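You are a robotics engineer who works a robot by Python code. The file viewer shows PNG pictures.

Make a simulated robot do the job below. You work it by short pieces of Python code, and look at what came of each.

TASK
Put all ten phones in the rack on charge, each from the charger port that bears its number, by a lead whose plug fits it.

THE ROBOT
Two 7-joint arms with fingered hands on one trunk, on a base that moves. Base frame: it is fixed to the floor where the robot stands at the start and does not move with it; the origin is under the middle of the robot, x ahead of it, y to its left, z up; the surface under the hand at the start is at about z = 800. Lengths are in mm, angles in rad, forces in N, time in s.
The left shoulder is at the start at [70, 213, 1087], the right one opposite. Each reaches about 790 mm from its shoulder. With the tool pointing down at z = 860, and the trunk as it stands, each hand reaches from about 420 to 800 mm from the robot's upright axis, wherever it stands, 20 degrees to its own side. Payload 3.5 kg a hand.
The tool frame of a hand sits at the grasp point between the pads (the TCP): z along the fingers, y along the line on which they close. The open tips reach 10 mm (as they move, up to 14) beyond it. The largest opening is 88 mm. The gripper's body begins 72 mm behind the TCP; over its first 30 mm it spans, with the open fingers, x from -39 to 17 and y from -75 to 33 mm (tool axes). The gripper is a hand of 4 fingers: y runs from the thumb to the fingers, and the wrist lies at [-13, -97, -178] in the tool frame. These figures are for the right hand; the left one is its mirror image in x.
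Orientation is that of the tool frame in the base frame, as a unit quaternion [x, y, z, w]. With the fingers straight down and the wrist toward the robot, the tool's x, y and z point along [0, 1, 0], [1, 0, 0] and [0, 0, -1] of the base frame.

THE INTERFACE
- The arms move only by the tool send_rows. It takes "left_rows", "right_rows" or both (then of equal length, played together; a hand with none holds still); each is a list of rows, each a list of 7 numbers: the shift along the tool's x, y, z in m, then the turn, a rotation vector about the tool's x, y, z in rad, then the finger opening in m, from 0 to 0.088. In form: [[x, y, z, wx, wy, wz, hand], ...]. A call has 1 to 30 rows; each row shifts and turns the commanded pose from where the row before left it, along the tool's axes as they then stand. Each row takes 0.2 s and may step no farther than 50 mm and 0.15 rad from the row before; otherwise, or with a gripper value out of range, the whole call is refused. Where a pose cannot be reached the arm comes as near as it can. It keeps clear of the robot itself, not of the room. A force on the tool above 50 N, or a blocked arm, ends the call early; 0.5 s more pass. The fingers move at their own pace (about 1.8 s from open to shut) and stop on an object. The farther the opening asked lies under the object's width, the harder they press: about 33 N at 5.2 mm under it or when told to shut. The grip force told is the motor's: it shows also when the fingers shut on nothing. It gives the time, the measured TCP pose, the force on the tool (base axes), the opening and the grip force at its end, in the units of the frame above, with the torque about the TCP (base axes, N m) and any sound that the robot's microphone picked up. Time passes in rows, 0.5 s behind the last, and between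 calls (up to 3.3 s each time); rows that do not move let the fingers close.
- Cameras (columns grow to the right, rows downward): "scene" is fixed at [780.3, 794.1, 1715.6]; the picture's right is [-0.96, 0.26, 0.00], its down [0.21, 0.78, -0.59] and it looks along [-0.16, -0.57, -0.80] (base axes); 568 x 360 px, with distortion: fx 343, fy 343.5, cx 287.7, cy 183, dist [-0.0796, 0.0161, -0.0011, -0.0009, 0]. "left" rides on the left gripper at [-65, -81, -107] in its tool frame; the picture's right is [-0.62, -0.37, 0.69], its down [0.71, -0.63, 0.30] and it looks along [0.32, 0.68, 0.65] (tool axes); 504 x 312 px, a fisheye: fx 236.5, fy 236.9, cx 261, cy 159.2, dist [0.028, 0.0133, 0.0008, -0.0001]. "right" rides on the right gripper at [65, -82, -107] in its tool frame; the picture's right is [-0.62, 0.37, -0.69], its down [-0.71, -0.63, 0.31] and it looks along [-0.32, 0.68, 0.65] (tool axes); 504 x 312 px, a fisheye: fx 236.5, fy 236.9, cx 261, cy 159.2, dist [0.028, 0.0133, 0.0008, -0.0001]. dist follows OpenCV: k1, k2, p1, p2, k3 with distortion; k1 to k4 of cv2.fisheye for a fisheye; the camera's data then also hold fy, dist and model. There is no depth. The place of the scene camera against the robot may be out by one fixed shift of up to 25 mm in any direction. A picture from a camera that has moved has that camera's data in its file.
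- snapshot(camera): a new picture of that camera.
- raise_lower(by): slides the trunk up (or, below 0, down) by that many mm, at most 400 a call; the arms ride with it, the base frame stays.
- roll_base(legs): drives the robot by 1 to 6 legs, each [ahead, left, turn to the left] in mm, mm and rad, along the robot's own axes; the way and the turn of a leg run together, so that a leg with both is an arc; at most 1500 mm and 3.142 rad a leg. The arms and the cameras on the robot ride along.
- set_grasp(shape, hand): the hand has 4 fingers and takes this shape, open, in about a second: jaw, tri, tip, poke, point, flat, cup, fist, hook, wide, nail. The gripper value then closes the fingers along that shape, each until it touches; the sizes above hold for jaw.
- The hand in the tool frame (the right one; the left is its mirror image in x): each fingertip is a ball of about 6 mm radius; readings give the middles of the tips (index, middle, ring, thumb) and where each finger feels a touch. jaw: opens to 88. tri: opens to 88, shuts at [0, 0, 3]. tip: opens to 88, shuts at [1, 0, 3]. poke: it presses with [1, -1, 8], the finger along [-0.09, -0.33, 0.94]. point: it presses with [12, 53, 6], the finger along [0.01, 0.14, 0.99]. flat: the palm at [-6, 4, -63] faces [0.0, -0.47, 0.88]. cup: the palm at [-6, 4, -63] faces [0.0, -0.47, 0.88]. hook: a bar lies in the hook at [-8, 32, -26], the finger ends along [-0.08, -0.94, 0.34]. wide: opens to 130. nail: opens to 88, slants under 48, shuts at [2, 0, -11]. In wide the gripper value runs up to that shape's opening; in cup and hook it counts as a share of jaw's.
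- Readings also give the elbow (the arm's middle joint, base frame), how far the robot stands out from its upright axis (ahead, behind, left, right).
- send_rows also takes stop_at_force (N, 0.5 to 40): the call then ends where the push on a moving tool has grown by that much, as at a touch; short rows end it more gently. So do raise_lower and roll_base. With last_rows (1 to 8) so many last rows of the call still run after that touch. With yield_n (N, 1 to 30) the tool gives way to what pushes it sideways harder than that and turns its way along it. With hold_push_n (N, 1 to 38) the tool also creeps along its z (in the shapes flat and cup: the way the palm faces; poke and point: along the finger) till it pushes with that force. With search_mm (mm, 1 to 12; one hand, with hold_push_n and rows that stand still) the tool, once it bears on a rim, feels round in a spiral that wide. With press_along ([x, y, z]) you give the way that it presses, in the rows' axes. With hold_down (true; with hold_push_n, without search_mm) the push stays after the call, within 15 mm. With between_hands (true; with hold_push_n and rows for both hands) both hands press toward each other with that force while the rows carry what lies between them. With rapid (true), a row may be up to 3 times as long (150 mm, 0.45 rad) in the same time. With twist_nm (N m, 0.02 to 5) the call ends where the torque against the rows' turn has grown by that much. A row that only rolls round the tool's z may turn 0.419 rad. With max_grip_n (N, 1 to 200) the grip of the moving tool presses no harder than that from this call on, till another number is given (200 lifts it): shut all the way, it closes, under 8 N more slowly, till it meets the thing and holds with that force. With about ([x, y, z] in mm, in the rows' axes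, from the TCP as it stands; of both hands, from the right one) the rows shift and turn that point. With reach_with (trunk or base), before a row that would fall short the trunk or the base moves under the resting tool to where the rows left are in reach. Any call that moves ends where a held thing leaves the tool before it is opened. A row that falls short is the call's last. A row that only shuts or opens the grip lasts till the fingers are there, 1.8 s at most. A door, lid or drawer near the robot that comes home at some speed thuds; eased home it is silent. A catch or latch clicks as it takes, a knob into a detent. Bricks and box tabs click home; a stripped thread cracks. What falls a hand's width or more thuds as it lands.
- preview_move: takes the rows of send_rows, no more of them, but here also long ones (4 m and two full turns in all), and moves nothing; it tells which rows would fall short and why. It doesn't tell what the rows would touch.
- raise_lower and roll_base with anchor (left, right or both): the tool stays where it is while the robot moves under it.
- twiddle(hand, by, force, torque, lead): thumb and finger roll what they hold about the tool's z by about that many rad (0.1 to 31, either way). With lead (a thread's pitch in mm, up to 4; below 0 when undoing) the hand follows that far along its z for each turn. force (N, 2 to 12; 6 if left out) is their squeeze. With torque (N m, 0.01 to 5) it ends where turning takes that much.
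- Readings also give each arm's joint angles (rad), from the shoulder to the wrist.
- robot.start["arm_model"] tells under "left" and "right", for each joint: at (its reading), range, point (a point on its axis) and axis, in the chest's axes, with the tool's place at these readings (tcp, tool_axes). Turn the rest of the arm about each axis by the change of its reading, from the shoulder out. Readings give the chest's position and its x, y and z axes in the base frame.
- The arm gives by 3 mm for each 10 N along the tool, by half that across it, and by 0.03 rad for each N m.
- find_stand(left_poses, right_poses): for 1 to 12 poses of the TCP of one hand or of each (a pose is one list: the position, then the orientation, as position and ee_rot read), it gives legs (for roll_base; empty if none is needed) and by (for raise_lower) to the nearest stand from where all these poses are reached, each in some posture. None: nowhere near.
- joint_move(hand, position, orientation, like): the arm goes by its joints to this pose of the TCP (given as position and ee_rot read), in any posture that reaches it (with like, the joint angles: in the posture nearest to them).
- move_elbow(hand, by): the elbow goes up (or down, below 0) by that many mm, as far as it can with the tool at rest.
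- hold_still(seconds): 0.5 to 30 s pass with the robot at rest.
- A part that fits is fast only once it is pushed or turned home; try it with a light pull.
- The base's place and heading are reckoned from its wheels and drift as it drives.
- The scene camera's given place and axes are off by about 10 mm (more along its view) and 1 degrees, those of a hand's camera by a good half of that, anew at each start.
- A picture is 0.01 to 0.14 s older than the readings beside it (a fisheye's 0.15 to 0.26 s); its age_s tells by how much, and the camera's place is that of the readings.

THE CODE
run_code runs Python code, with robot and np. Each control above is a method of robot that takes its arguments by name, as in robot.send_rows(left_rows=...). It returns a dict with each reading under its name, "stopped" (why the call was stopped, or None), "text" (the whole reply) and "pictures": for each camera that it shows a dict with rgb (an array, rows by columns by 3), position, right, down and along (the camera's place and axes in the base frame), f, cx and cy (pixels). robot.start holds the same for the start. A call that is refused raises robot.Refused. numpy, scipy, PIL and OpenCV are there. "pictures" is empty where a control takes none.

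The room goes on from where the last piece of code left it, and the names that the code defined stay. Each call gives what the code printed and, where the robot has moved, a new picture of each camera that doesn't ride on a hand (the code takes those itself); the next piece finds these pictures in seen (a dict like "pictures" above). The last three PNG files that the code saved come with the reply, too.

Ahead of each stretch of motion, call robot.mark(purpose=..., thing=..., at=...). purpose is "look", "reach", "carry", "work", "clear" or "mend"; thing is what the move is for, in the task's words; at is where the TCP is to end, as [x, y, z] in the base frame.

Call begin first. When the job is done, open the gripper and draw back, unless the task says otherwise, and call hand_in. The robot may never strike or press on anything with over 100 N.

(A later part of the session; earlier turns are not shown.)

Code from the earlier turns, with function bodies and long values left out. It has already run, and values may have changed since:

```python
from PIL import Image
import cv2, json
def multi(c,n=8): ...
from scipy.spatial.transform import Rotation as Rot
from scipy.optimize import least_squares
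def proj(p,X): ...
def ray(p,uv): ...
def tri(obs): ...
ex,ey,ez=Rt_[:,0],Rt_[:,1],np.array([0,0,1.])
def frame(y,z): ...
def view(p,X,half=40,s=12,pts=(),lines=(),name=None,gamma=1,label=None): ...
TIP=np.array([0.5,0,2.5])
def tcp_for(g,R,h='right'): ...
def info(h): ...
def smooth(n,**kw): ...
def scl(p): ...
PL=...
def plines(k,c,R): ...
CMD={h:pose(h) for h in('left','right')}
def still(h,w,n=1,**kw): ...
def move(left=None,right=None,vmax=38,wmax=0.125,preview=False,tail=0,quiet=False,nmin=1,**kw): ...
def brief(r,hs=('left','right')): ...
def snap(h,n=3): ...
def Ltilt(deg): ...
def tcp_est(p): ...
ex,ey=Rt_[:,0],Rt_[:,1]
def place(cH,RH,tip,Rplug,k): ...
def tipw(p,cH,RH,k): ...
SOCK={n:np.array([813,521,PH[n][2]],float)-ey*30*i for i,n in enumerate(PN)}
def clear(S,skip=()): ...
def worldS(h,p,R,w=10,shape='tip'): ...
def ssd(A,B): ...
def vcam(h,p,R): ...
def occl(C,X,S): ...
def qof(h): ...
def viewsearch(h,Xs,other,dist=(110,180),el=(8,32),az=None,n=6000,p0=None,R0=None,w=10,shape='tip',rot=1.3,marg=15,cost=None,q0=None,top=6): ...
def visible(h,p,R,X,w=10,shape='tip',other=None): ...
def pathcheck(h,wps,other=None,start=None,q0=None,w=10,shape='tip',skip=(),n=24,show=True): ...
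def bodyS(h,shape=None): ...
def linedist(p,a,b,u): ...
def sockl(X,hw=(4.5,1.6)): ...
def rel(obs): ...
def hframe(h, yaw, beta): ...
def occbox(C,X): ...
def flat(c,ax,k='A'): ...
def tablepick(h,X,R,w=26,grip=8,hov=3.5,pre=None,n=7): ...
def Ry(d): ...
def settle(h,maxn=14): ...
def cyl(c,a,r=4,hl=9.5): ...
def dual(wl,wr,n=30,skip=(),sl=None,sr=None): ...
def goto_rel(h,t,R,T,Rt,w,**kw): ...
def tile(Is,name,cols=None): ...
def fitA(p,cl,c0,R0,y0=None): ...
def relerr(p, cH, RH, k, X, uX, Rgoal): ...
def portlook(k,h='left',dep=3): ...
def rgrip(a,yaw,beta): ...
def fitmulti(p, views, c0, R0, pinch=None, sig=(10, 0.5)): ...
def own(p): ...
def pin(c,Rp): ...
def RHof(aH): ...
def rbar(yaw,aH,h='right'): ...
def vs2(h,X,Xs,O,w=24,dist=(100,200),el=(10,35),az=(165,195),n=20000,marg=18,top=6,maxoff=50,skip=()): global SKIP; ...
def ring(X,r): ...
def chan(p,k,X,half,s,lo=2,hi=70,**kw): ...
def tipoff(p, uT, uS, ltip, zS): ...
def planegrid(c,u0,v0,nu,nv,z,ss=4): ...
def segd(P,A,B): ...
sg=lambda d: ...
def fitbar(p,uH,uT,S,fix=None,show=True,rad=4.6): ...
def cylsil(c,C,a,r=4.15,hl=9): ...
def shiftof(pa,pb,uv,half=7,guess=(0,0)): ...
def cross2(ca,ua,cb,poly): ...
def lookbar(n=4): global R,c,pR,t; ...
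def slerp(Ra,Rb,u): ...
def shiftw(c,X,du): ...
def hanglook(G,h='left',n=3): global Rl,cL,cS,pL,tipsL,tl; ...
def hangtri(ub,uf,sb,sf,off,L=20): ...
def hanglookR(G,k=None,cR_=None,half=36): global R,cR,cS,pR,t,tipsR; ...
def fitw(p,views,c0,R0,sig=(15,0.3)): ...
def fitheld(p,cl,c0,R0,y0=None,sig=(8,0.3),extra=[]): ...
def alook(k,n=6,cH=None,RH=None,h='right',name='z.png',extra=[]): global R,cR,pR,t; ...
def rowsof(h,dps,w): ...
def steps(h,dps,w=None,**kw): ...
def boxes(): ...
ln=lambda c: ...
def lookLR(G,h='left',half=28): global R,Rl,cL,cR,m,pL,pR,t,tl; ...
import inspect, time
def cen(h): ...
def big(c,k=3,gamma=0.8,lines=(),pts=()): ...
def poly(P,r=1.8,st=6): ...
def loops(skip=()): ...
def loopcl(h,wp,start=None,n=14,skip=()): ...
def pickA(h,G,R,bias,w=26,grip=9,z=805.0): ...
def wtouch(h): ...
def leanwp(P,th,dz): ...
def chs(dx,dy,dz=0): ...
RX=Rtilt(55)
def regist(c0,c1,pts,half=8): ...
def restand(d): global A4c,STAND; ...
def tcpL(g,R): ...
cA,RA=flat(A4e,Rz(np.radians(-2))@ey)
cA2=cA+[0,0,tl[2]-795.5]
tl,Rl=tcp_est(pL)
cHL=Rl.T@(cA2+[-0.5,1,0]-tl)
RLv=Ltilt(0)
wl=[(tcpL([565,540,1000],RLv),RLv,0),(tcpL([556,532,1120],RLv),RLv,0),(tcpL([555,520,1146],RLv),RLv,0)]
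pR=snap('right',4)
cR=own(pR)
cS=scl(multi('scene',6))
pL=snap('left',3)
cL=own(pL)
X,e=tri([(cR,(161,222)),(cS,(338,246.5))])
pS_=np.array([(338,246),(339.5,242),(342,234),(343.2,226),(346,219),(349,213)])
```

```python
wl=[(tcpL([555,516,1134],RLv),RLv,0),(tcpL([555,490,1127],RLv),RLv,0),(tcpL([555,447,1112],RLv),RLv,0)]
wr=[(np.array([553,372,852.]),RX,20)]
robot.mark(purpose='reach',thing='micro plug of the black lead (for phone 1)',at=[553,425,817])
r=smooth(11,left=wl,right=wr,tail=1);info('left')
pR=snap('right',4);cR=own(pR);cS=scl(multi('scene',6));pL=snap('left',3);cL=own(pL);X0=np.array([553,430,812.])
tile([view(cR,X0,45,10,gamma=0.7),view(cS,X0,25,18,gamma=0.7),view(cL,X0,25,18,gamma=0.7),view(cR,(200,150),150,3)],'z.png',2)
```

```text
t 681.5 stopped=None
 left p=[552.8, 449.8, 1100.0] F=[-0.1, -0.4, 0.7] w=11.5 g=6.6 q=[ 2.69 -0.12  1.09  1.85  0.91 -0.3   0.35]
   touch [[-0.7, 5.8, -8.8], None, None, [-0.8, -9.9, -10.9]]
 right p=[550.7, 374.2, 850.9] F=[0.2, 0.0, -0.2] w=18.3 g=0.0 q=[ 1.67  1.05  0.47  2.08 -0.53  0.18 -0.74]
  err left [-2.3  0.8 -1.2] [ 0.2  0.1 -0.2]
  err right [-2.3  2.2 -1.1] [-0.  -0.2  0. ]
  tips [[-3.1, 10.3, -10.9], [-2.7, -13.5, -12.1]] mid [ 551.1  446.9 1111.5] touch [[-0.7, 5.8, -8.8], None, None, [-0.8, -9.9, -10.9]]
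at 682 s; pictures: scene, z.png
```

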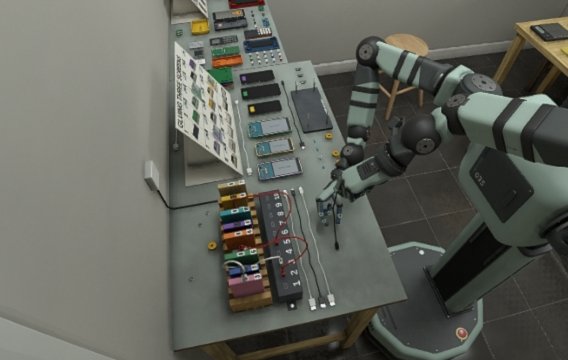

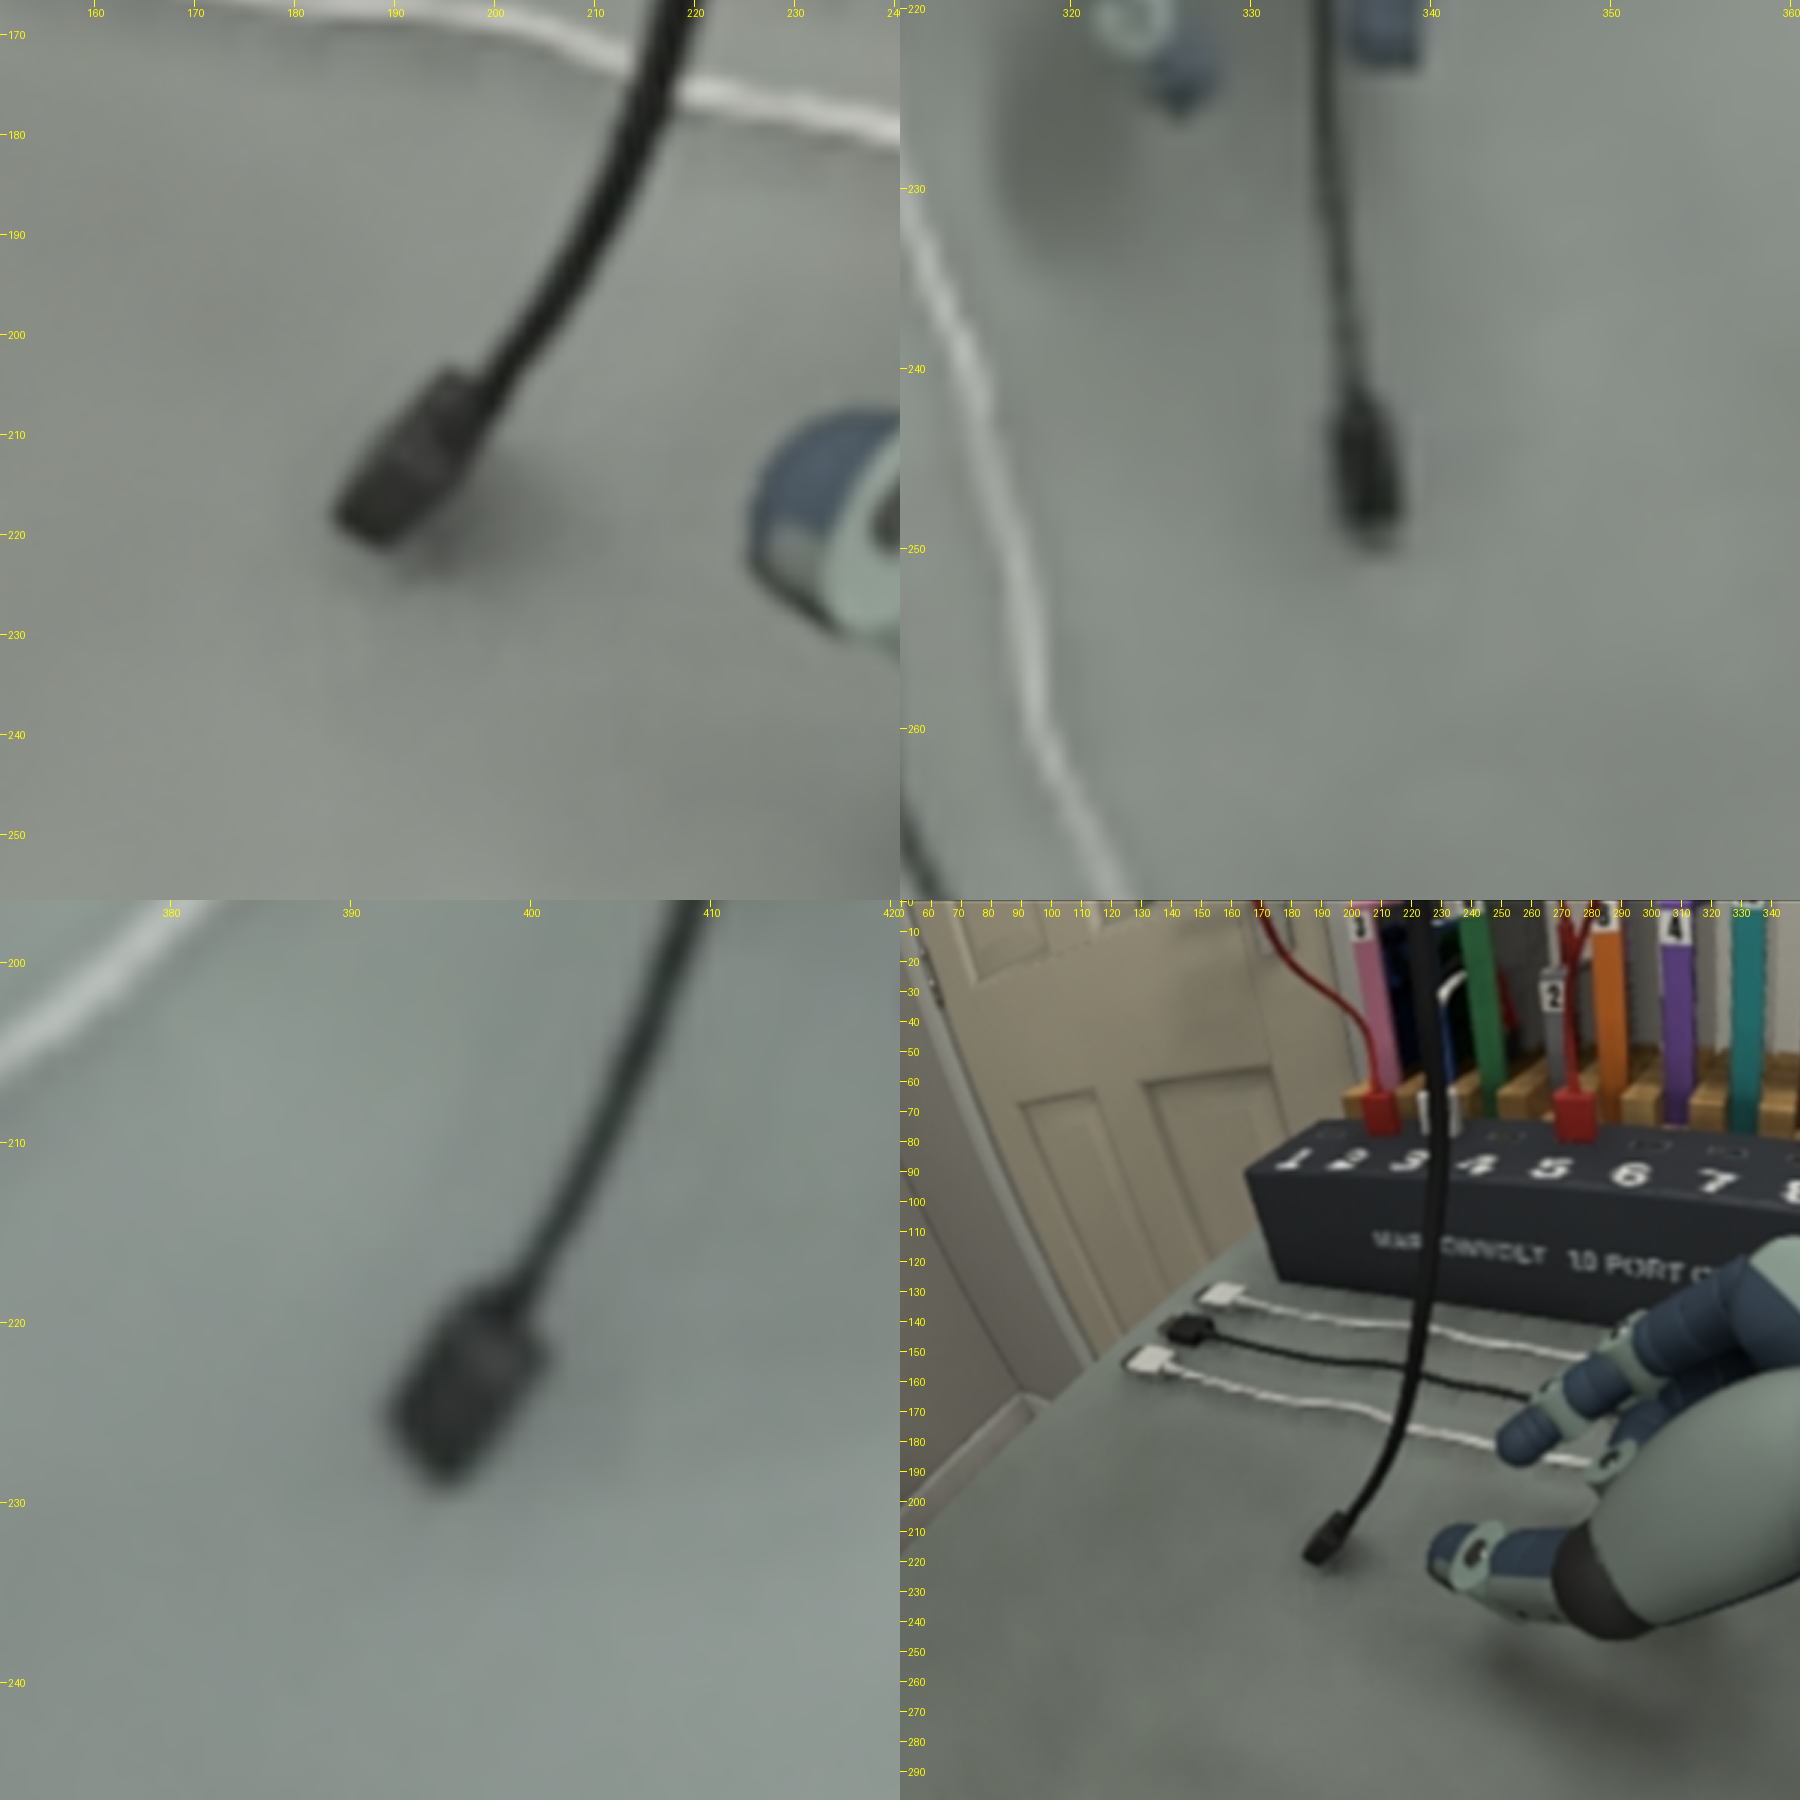

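```python
from scipy.ndimage import gaussian_filter
from scipy.special import expit
def _quad(P,G,soft):
    d=np.full(G.shape[:2],1e3);ar=np.cross(np.r_[P[1]-P[0],0],np.r_[P[2]-P[1],0])[2];sg_=1 if ar>0 else -1
    for i in range(4):
        e=P[(i+1)%4]-P[i];n=np.array([-e[1],e[0]])*sg_/(np.linalg.norm(e)+1e-9);d=np.minimum(d,(G-P[i])@n)
    return d
def _boxl(c,C,R,hw,G,soft):
    out=[];cor=lambda s:C+R@(np.array(s)*hw)
    allp=proj(c,np.array([cor((i,j,k)) for i in(-1,1) for j in(-1,1) for k in(-1,1)]))
    from scipy.spatial import ConvexHull
    eq=ConvexHull(allp).equations;dd=-(G@eq[:,:2].T+eq[:,2]);sil=expit(-np.log(np.exp(-dd.clip(-30,30)*2.5).sum(-1))/2.5/soft+0.15/soft)
    ds=[]
    for ax in range(3):
        s=1 if (c['position']-C)@R[:,ax]>0 else -1;o=[i for i in range(3) if i!=ax];Q=[]
        for a_,b_ in((1,1),(1,-1),(-1,-1),(-1,1)):
            v=[0,0,0];v[ax]=s;v[o[0]]=a_;v[o[1]]=b_;Q.append(cor(v))
        ds.append(_quad(proj(c,np.array(Q)),G,soft))
    w=np.exp((np.array(ds)-np.max(ds,0))/soft/2);w/=w.sum(0);return sil,list(w)
def _capl(c,A_,B_,r0,r1,G,soft):
    a_,b_=proj(c,np.array([A_,B_]));k=c['f']/np.linalg.norm(A_-c['position']);e=b_-a_;s=np.clip((G-a_)@e/(e@e+1e-9),0,1)
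    return expit(((r0+(r1-r0)*s)*k-np.linalg.norm(G-a_-s[...,None]*e,axis=-1))/soft),[np.ones(G.shape[:2])]
def plugl(c,k,C,R,G,soft=0.2):
    b,m=np.array(PL[k]['b']),np.array(PL[k]['m']);ax=R[:,1];parts=[]
    parts.append((C,_boxl(c,C,R,b,G,soft)));Cm=C+ax*(b[1]+m[1]/2);parts.append((Cm,_boxl(c,Cm,R,m*[1,.5,1],G,soft)))
    parts.append((C-ax*(b[1]+8),_capl(c,C-ax*(b[1]+1.2),C-ax*(b[1]+16),2.6,1.7,G,soft)))
    sgn=1 if (c['position']-C)@ax>0 else -1;order=[1,0,2] if sgn>0 else [2,0,1];rest=np.ones(G.shape[:2]);Ls=[None]*3
    for i in order: sil,ws=parts[i][1];Ls[i]=[rest*sil*w for w in ws];rest=rest*(1-sil)
    return Ls[0]+Ls[1]+Ls[2],rest
def fitsil(k,C0,R0,views,sig=(4,0.25),pri=None,marg=3.5,blur=0.8,show=True,it=25):
    """views: (camera, px offset sigma, occluder spheres or None)"""
    ss=2;b=PL[k]['b'];m=PL[k]['m'];V=[];nv=len(views)
    def setup(C,R,offs):
        V.clear()
        for (c,so,oc),o in zip(views,offs):
            P=proj(c,np.array([C+R@np.array([i*b[0],y_,j*b[2]]) for i in(-1,1) for j in(-1,1) for y_ in(-b[1]-7,b[1]+m[1])]))+o
            u0,v0=np.floor(P.min(0)-marg-2).astype(int).clip(0);u1,v1=np.minimum(np.ceil(P.max(0)+marg+2).astype(int),np.array(c['rgb'].shape[1::-1])-1);nu,nv_=u1-u0+1,v1-v0+1
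            G=np.stack(np.meshgrid(u0+(np.arange(nu*ss)+.5)/ss-.5,v0+(np.arange(nv_*ss)+.5)/ss-.5),-1);Gp=G.reshape(nv_,ss,nu,ss,2).mean((1,3))
            from scipy.spatial import ConvexHull
            Pn=proj(c,np.array([C+R@np.array([i*w_,y_,j*h_]) for i in(-1,1) for j in(-1,1) for y_,w_,h_ in((-b[1]-7,1,1),(-b[1],b[0],b[2]),(b[1],b[0],b[2]),(b[1]+m[1],m[0],m[2]))]))+o
            eq=ConvexHull(Pn).equations;mask=(Gp@eq[:,:2].T+eq[:,2]).max(-1)<marg
            if oc is not None:
                for s_ in oc:
                    dist=np.linalg.norm(s_[:3]-c['position'])
                    if dist<30 or (s_[:3]-c['position'])@c['along']<0: continue
                    mask&=np.linalg.norm(Gp-proj(c,s_[:3])-o,axis=-1)>(s_[3]+0.8)*c['f']/dist+0.8
            im=np.asarray(c['rgb'],float)[v0:v1+1,u0:u1+1]@np.array([.299,.587,.114]);V.append((c,G,Gp-Gp.mean((0,1)),mask,np.sqrt(im)*16,(nv_,nu)))
    def rend(i,C,R,o):
        c,G,Gp,mask,im,(nv_,nu)=V[i];Ls,rest=plugl(c,k,C,R,G-o)
        A=np.stack([gaussian_filter(l,blur*ss,mode='nearest').reshape(nv_,ss,nu,ss).mean((1,3)) for l in Ls+[rest]],-1);A=np.concatenate([A,A[...,-1:]*Gp/10],-1)
        reg=np.zeros((7,A.shape[-1]))
        for j,(p_,q_) in enumerate(((0,1),(1,2),(0,2),(3,4),(4,5),(3,5),(6,2))): reg[j,p_]=1.0;reg[j,q_]=-1.0
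        kk=np.linalg.lstsq(np.vstack([A[mask],reg]),np.r_[im[mask],np.zeros(7)],rcond=None)[0];return A@kk,reg@kk
    def un(x): return C0+x[:3],Rot.from_rotvec(x[3:6]/15).as_matrix()@R0,x[6:].reshape(-1,2)
    def f(x):
        C,R,O=un(x);r=[]
        for i in range(nv): mo,rg=rend(i,C,R,O[i]);r+=[(mo-V[i][4])[V[i][3]]/12,rg/12,O[i]/views[i][1]]
        r+=[x[:3]/sig[0],x[3:6]/15/sig[1]]
        if pri is not None: r.append(np.atleast_1d(pri(C,R)))
        return np.concatenate(r)
    x=np.zeros(6+2*nv)
    for rep in range(2):
        setup(*un(x))
        def J(x_): f0=f(x_);return np.stack([(f(x_+e*0.05)-f0)/0.05 for e in np.eye(len(x_))],1)
        s=least_squares(f,x,jac=J,loss='soft_l1',max_nfev=it,xtol=1e-3,ftol=1e-4);x=s.x
    C,R,O=un(x);sd=np.sqrt(np.diag(np.linalg.inv(s.jac.T@s.jac)));Is=[]
    for i in range(nv):
        mo,_=rend(i,C,R,O[i]);im=V[i][4];lo,hi=im.min(),im.max();z=max(4,int(430/max(im.shape)))
        upi=lambda a_:Image.fromarray(np.clip((cv2.resize(a_,None,fx=z,fy=z,interpolation=cv2.INTER_CUBIC)-lo)/(hi-lo)*255,0,255).astype(np.uint8)).convert('RGB')
        Is+=[upi(im),upi(np.where(V[i][3],mo,lo+(hi-lo)*.5))]
    print('C',C.round(1),'axis',R[:,1].round(2),'wide',R[:,0].round(2),'offs',O.round(1).tolist(),'sd',sd[:3].round(2),np.degrees(sd[3:6]/15).round(1))
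    return C,R,Is
Xc,e=tri([(cR,(191.6,212.5)),(cS,(336.5,245.4)),(cL,(396.5,223.6))]);print(Xc,e)
ax0=np.cos(np.radians(45))*ey-np.sin(np.radians(45))*ez;RP0=np.array([ex,ax0,np.cross(ex,ax0)]).T
def ontable(k):
    b,m=PL[k]['b'],PL[k]['m'];return lambda C,R:((C+R[:,1]*(b[1]+m[1]))[2]-abs(R[2,2])*m[2]-abs(R[2,0])*m[0]-799.6)/0.7
t0=time.time();CM,RM,Is=fitsil('M',Xc,RP0,[(cR,0.2,None),(cS,1.0,None),(cL,1.5,None)],pri=ontable('M'));print(time.time()-t0)
tile(Is,'z.png',4)
```

```text
[551.603 431.831 812.558] [array([1.6, 0.1]), array([ 0.4, -0.1]), array([-0.6,  0.2])]
C [552.3 434.2 810.1] axis [ 0.02  0.64 -0.76] wide [1.   0.02 0.04] offs [[-0.0, 0.0], [-0.5, -0.7], [1.6, -1.2]] sd [0.72 0.87 1.21] [0.3 0.7 0.8]
8.430236577987671
at 682 s; pictures: z.png
```

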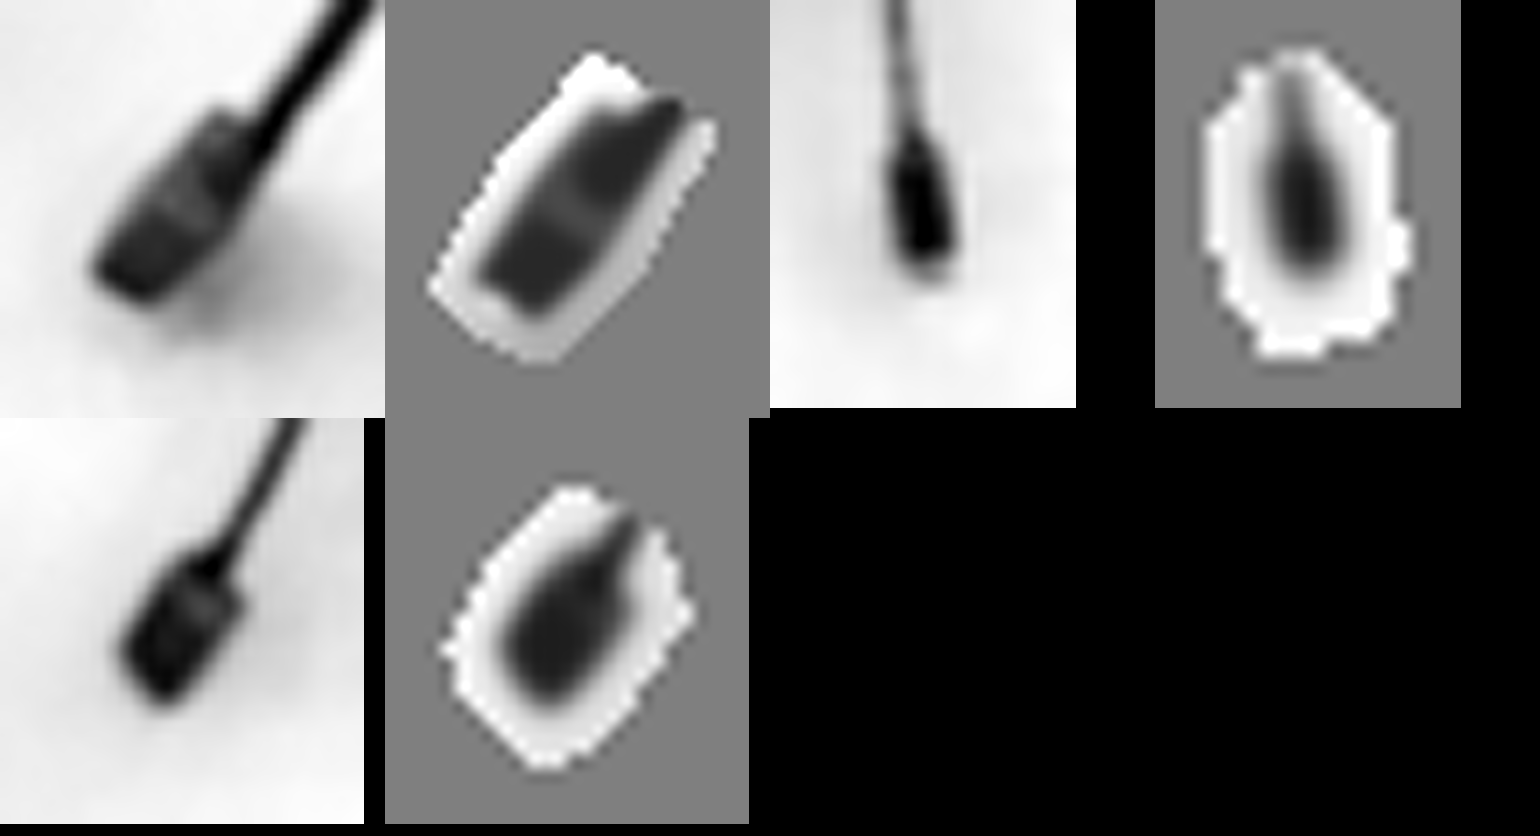

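```python
pS_=np.array([(336,242),(335,236),(334.2,229),(334,220),(334.5,210),(336,200)])+[.5,.7]
pL_=np.array([(399,218),(403,210),(407,202),(409,196)])-[1.6,-1.2]
cp=[]
for u in [(200,204),(207,194),(213,183),(217,170),(222,150),(226,125),(228,100),(229,60)]:
    r_=ray(cR,u);X=cR['position']+r_*(552-cR['position'][0])/r_[0];d_,Y=cross2(cR,u,cS,pS_);print(u,X.round(),round(d_,1),Y.round());cp.append(X)
CORD=poly(cp,1.6,3);g=CM-RM[:,1]*5.2+[0,0,.7]
def gplug(RP,beta,h='right'):
    # tool y along the plug's width, hand along its axis, turned by beta about the width
    y=RP[:,0];a_=RP[:,1];x=np.cross(y,a_);idx=x if h=='right' else -x;b=np.radians(beta);return frame(y,np.cos(b)*a_-np.sin(b)*idx)
for be in (10,5,0,-5,-10):
    Rr=gplug(RM,be);SR=worldS('right',tcp_for(g,Rr),Rr,18);print(be,round(ssd(SR,CORD[4:]),1),clear(SR))
```

```text
(200, 204) [552. 420. 828.] 0.0 [552. 420. 827.]
(207, 194) [552. 409. 843.] 0.0 [552. 409. 842.]
(213, 183) [552. 400. 856.] 0.0 [552. 401. 856.]
(217, 170) [552. 394. 869.] 0.0 [552. 394. 869.]
(222, 150) [552. 387. 886.] 0.1 [551. 387. 887.]
(226, 125) [552. 381. 903.] 0.0 [550. 379. 905.]
(228, 100) [552. 377. 918.] 0.1 [550. 376. 919.]
(229, 60) [552. 373. 937.] 0.0 [547. 370. 939.]
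10 -10.2 (np.float64(7.5), 'table')
5 -13.2 (np.float64(7.5), 'table')
0 -6.4 (np.float64(7.5), 'table')
-5 0.3 (np.float64(7.5), 'table')
-10 6.6 (np.float64(7.5), 'table')
at 682 s; pictures: none, as the robot has not moved
```

```python
Rr=gplug(RM,-5.5);T=tcp_for(g,Rr);t,R=tcp_est(pR)
d=CMD['right'][0]-t
r=move(right=[(T+d-Rr[:,2]*18-Rr[:,0]*4,slerp(CMD['right'][1],Rr,.6),19),(T+d,Rr,19)],nmin=7,tail=1)
def look3(n=4):
    global pR,cR,cS,pL,cL,t,R,tl,Rl
    pR=snap('right',n);cR=own(pR);cS=scl(multi('scene',6));pL=snap('left',n);cL=own(pL);t,R=tcp_est(pR);tl,Rl=tcp_est(pL)
look3();m=t+R@TIP;print(m-g)
tile([view(cR,m,26,17,gamma=0.6,lines=plines('M',CM,RM),pts=[m]),view(cL,m,16,27,gamma=0.6,lines=plines('M',CM,RM),pts=[m]),view(cS,m,14,30,gamma=0.6,lines=plines('M',CM,RM),pts=[m])],'z.png',2)
```

```text
t 683.2 stopped=None
 right p=[552.3, 427.4, 816.8] F=[-0.6, 0.3, 0.5] w=18.3 g=0.0 q=[ 1.57  0.81  0.54  2.05 -0.52  0.42 -0.8 ]
  err right [-1.2  0.4 -0. ] [ 0.3 -0.1  0.1]
[ 0.292 -0.851  0.811]
at 683 s; pictures: scene, z.png
```

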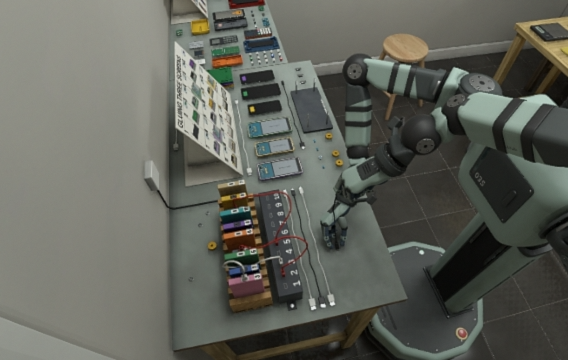

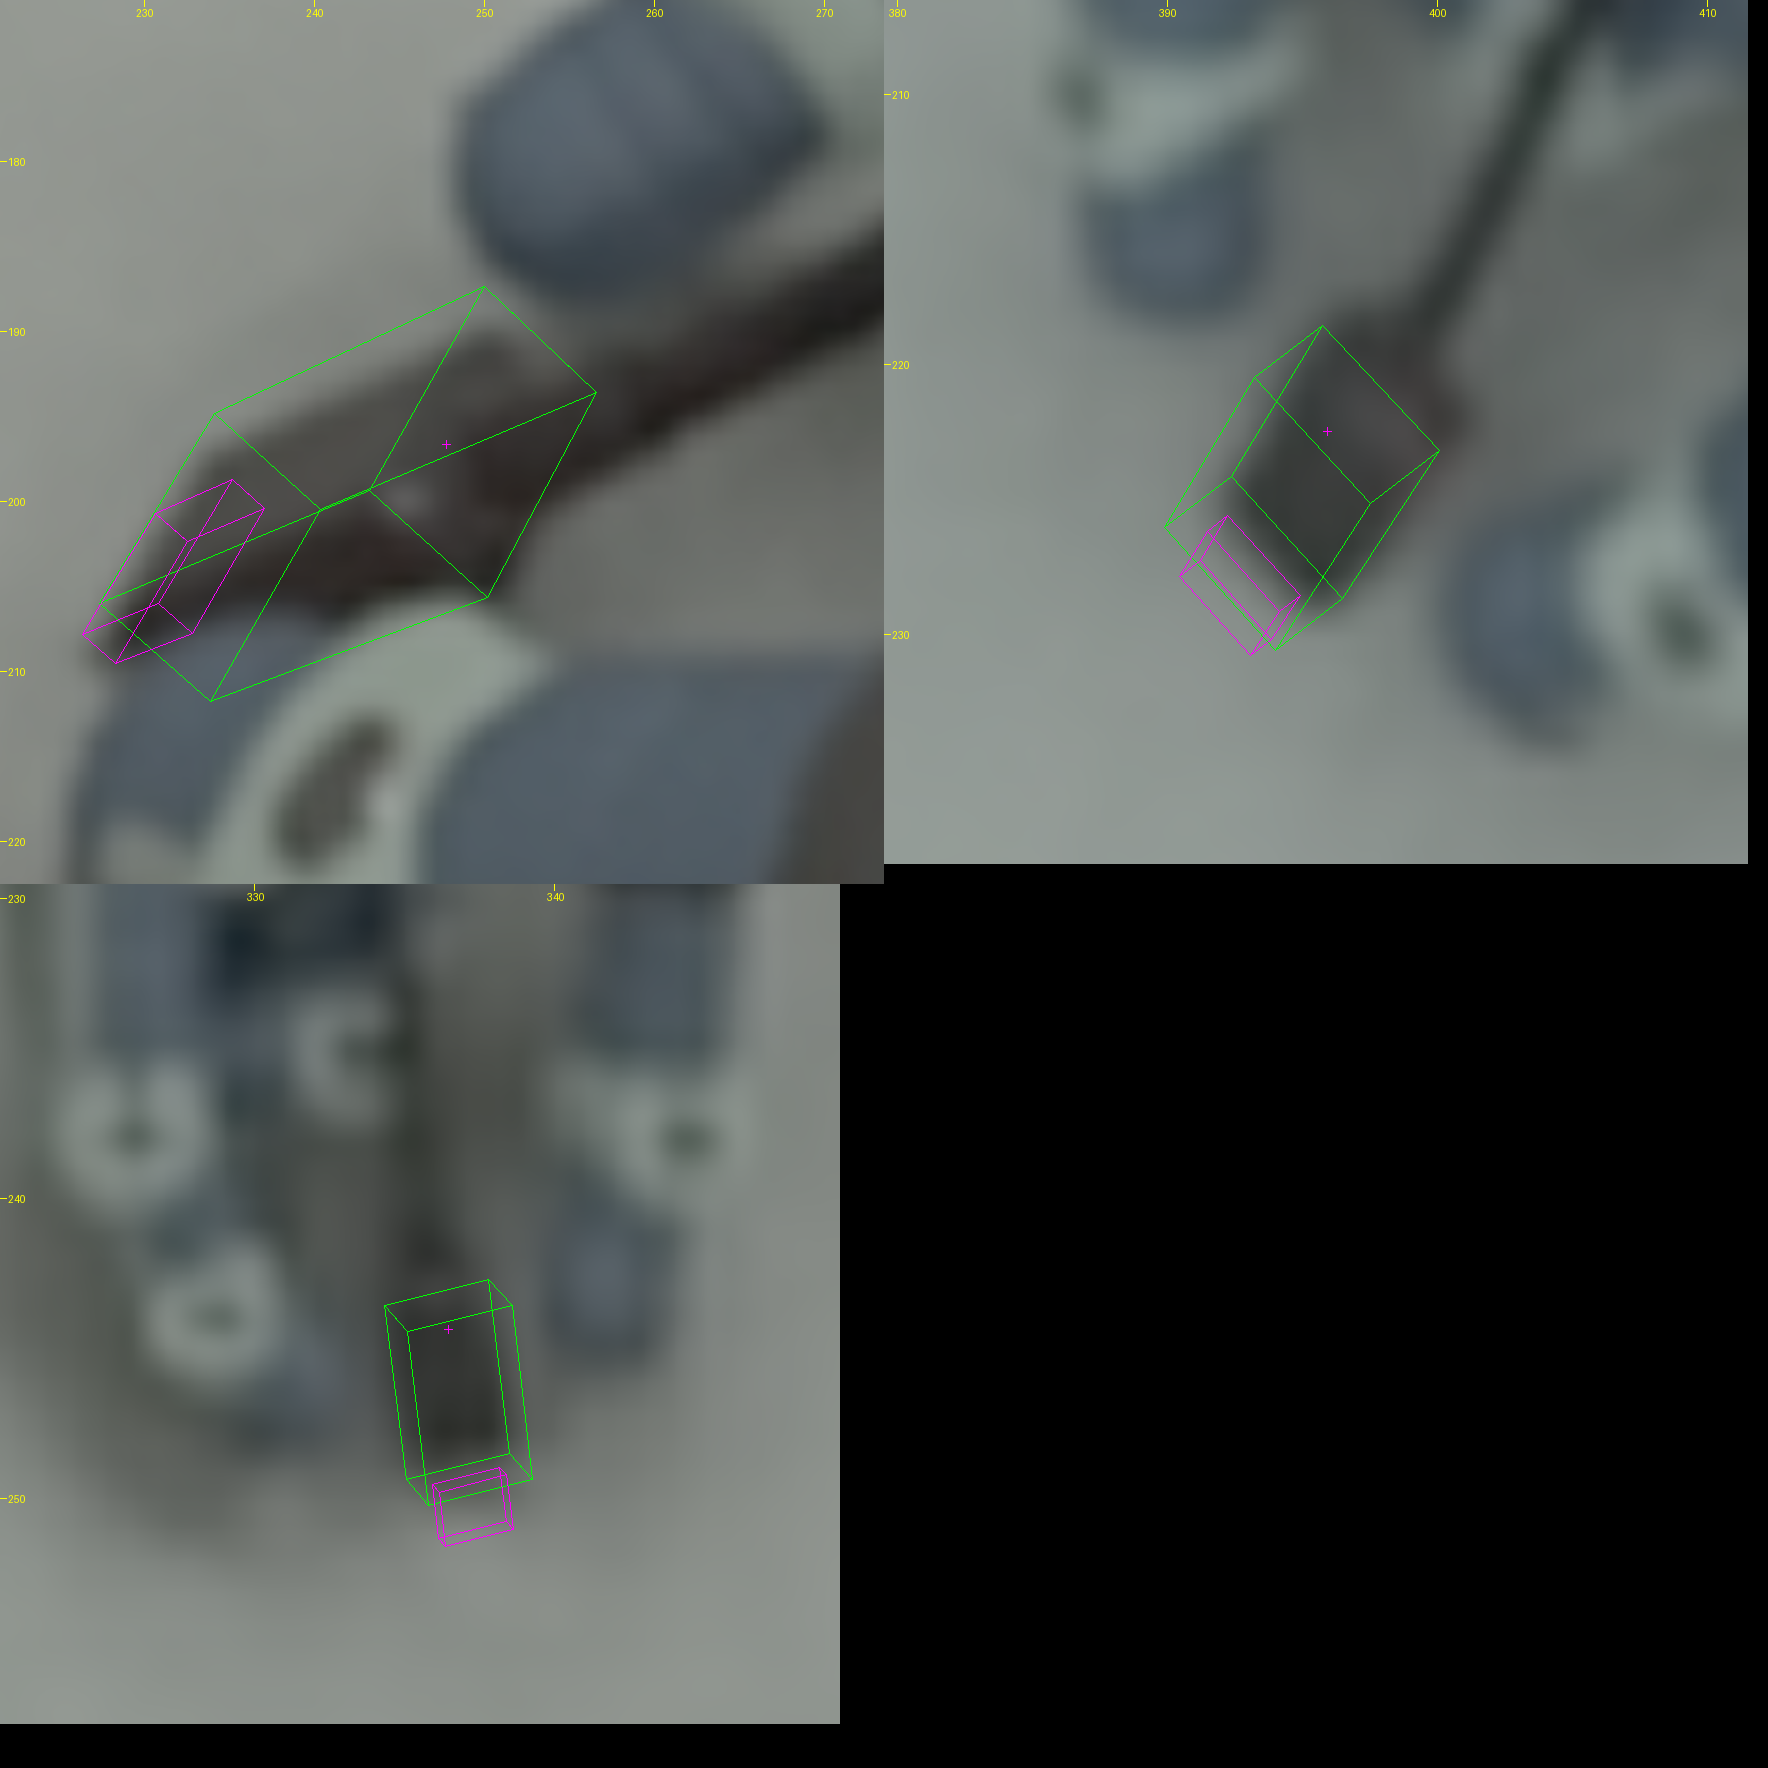

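```python
r=still('right',0,2,max_grip_n=7);r=still('right',0,1,max_grip_n=9);brief(r,['right']);info('right');cen('right')
look3();m=t+R@TIP
tile([view(cR,m,26,17,gamma=0.6,lines=plines('M',CM,RM),pts=[m]),view(cL,m,16,27,gamma=0.6,lines=plines('M',CM,RM),pts=[m])],'z.png',2)
```

```text
t 685.4 stopped=None
 right p=[552.0, 427.4, 817.0] F=[0.13, -0.14, 0.25] w=4.4 g=8.7 q=[ 1.57  0.81  0.54  2.05 -0.52  0.42 -0.8 ]
   touch [[1.0, 5.5, 3.6], None, None, [0.0, -5.2, 2.6]]
  tips [[1.2, 8.8, 4.6], [0.5, -9.0, 3.0]] mid [551.9 430.7 815. ] touch [[1.0, 5.5, 3.6], None, None, [0.0, -5.2, 2.6]]
  offset in pinch [-0.59  0.13 -1.19] w 4.4
at 685 s; pictures: scene, z.png
```

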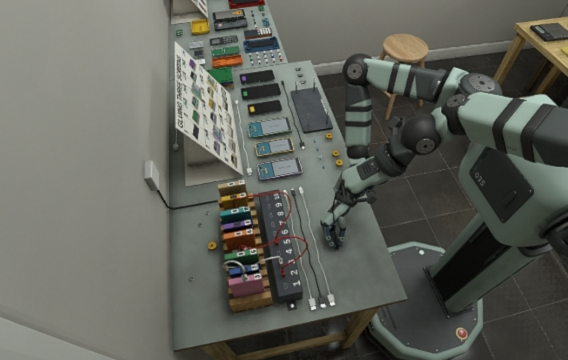

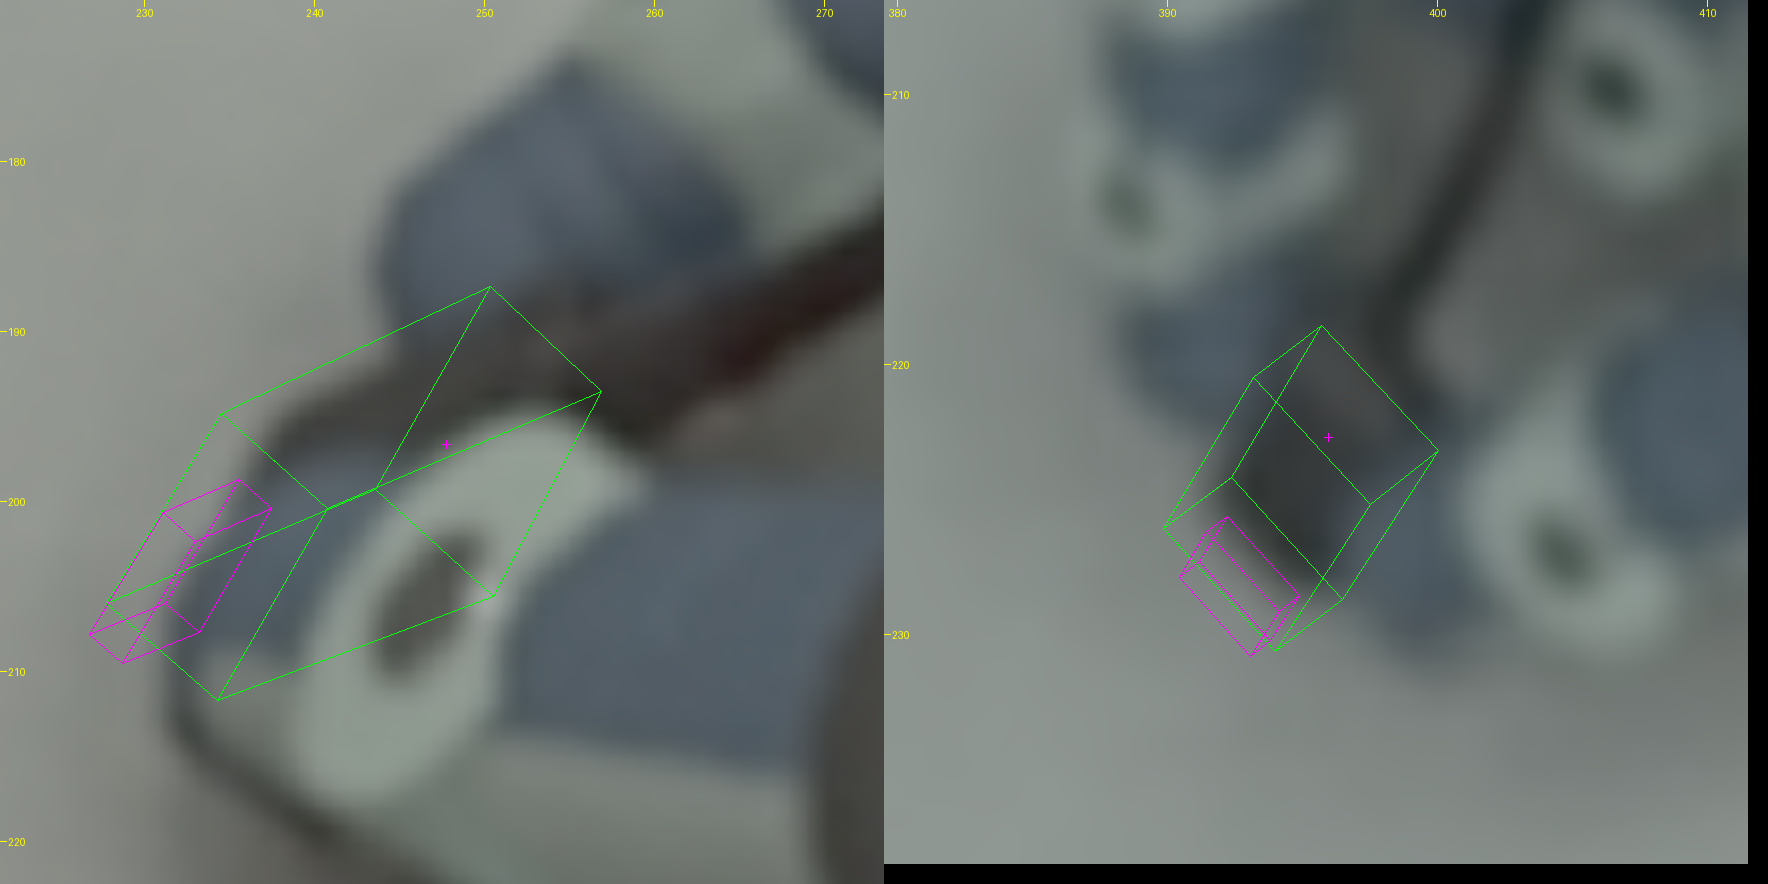

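```python
pR=snap('right',12);cR=own(pR);pL=snap('left',12);cL=own(pL);cS=scl(multi('scene',12));t,R=tcp_est(pR)
tile([chan(cR,(1,0.2,-0.2),(246,197),20,22,lo=1,hi=75),chan(cR,(-1,0,1),(246,197),20,22,lo=1,hi=99),chan(cL,(1,0.2,-0.2),(396,223),12,36,lo=1,hi=85),chan(cS,(1,0.2,-0.2),(336,246),10,43,lo=1,hi=85)],'z.png',2)
```

```text
at 685 s; pictures: z.png
```

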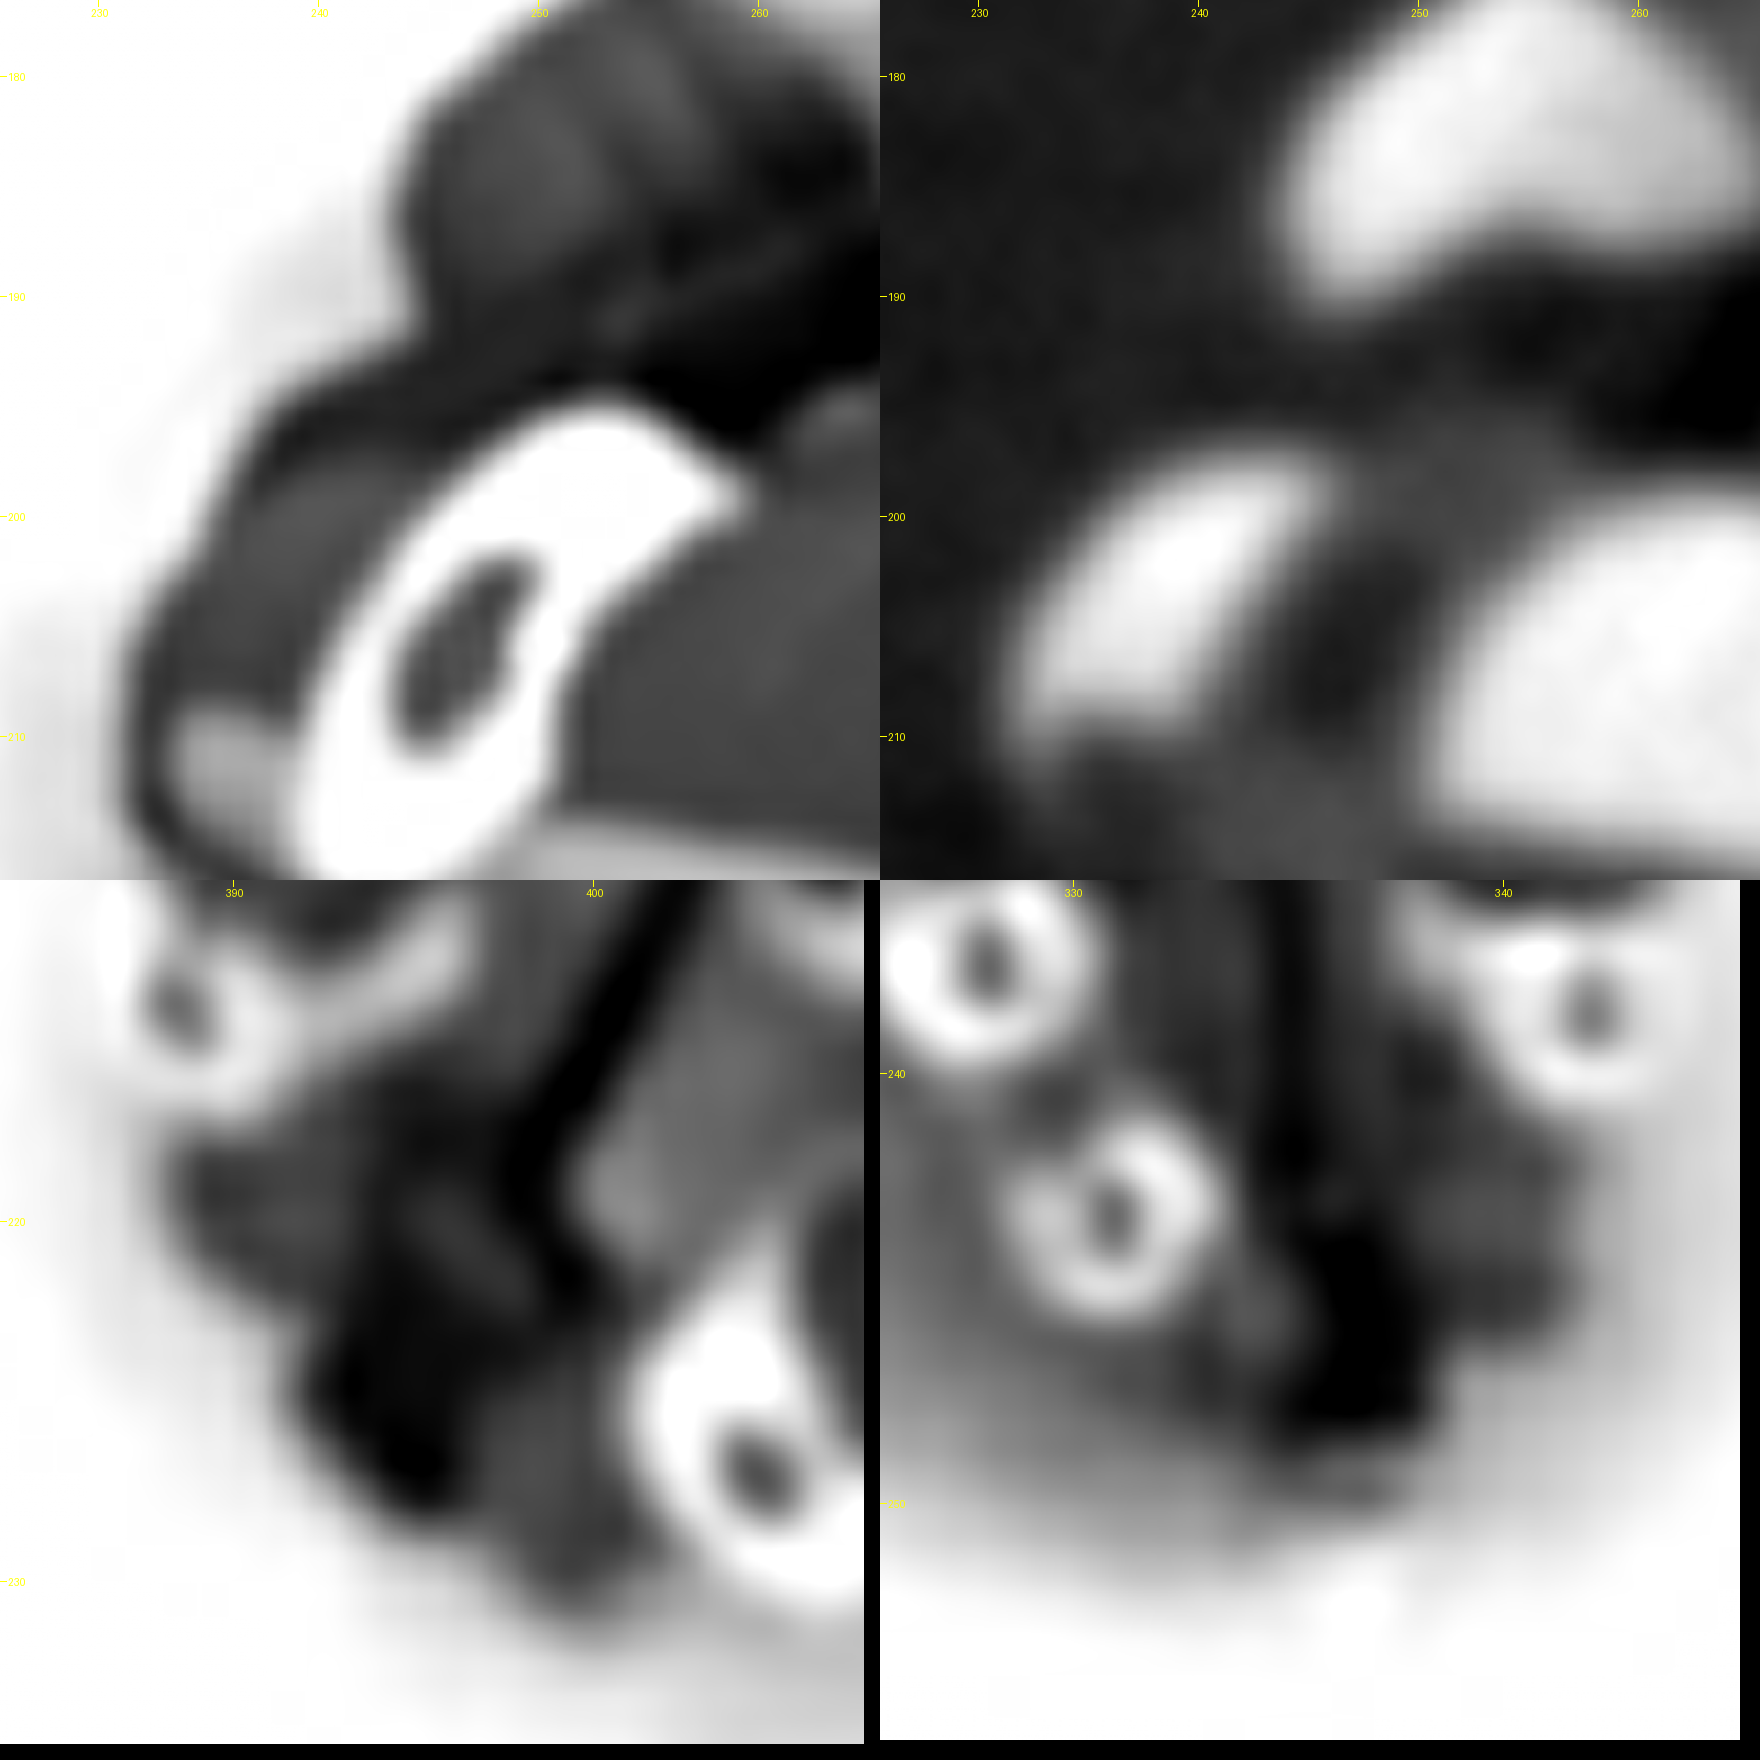

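```python
c0=R.T@(CM-t);R0=R.T@RM;w_,l_,h_=5.05,8.95,2.85
def offc(c,o): q=dict(c);q['cx']=c['cx']+o[0];q['cy']=c['cy']+o[1];return q
ex_=[(offc(cL,(1.6,-1.2)),0.5,[((w_,l_,h_),(391.4,224.7)),((-w_,l_,h_),(395.3,228.7)),((0,-l_-7,0),(398.8,217.2))]),(offc(cS,(-.5,-.7)),0.5,[((w_,l_,h_),(334.3,249.1)),((-w_,l_,h_),(338.7,248.1)),((0,-l_-10,0),(335.1,240.3))])]
cM,RMh=fitheld(pR,[((w_,l_,h_),(237.2,194.8)),((w_,-l_,h_),(254.2,186.6))],c0,R0,y0=0.0,sig=(5,0.2),extra=ex_)
print(RMh.round(2),'tip in hand',cM+RMh[:,1]*15,'world',tipw(pR,cM,RMh,'M')[0])
tile([view(cR,m,22,20,gamma=0.55,lines=plines('M',t+R@cM,R@RMh))],'z.png')
# plug pose in a socket: width along x, axis down
RsP=np.array([ex,-ez,np.cross(ex,-ez)]).T
TS,RS=place(cM,RMh,SOCK['blue']+[0,0,6],RsP,'M');print(TS,RS.round(2))
for dz in (0,-12,-16): SR=worldS('right',TS+[0,0,dz],RS,8);print(dz,clear(SR,('blue',)),ssd(SR,loops()))
```

```text
res [-0.  -0.  -0.3  0.   0.2 -0.3  0.   0.1  0.2  0.1  0.7  0.1 -0.3  0.2 -0.4 -0.7] offs [ 0.1 -0.  -0.6  0.3 -0.1  0.5]
c [-0.8  0.5  7.1] rot vs guess [1.  5.  3.6] pinch in plug [-0.8 -4.6  0.8]
[[-0.1  -0.08  0.99]
 [ 0.99 -0.06  0.09]
 [ 0.05  0.99  0.09]] tip in hand [-2.034 -0.421 21.991] world [552.009 442.42  800.417]
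[814.046 490.636 976.37 ] [[-0.06  1.    0.05]
 [ 0.99  0.05  0.09]
 [ 0.08  0.06 -0.99]]
0 (np.float64(17.2), 'Ppink') -4.280203025857474
-12 (np.float64(14.5), 'pink') -8.260737791530994
-16 (np.float64(11.6), 'green') -9.13715544739123
at 685 s; pictures: z.png
```

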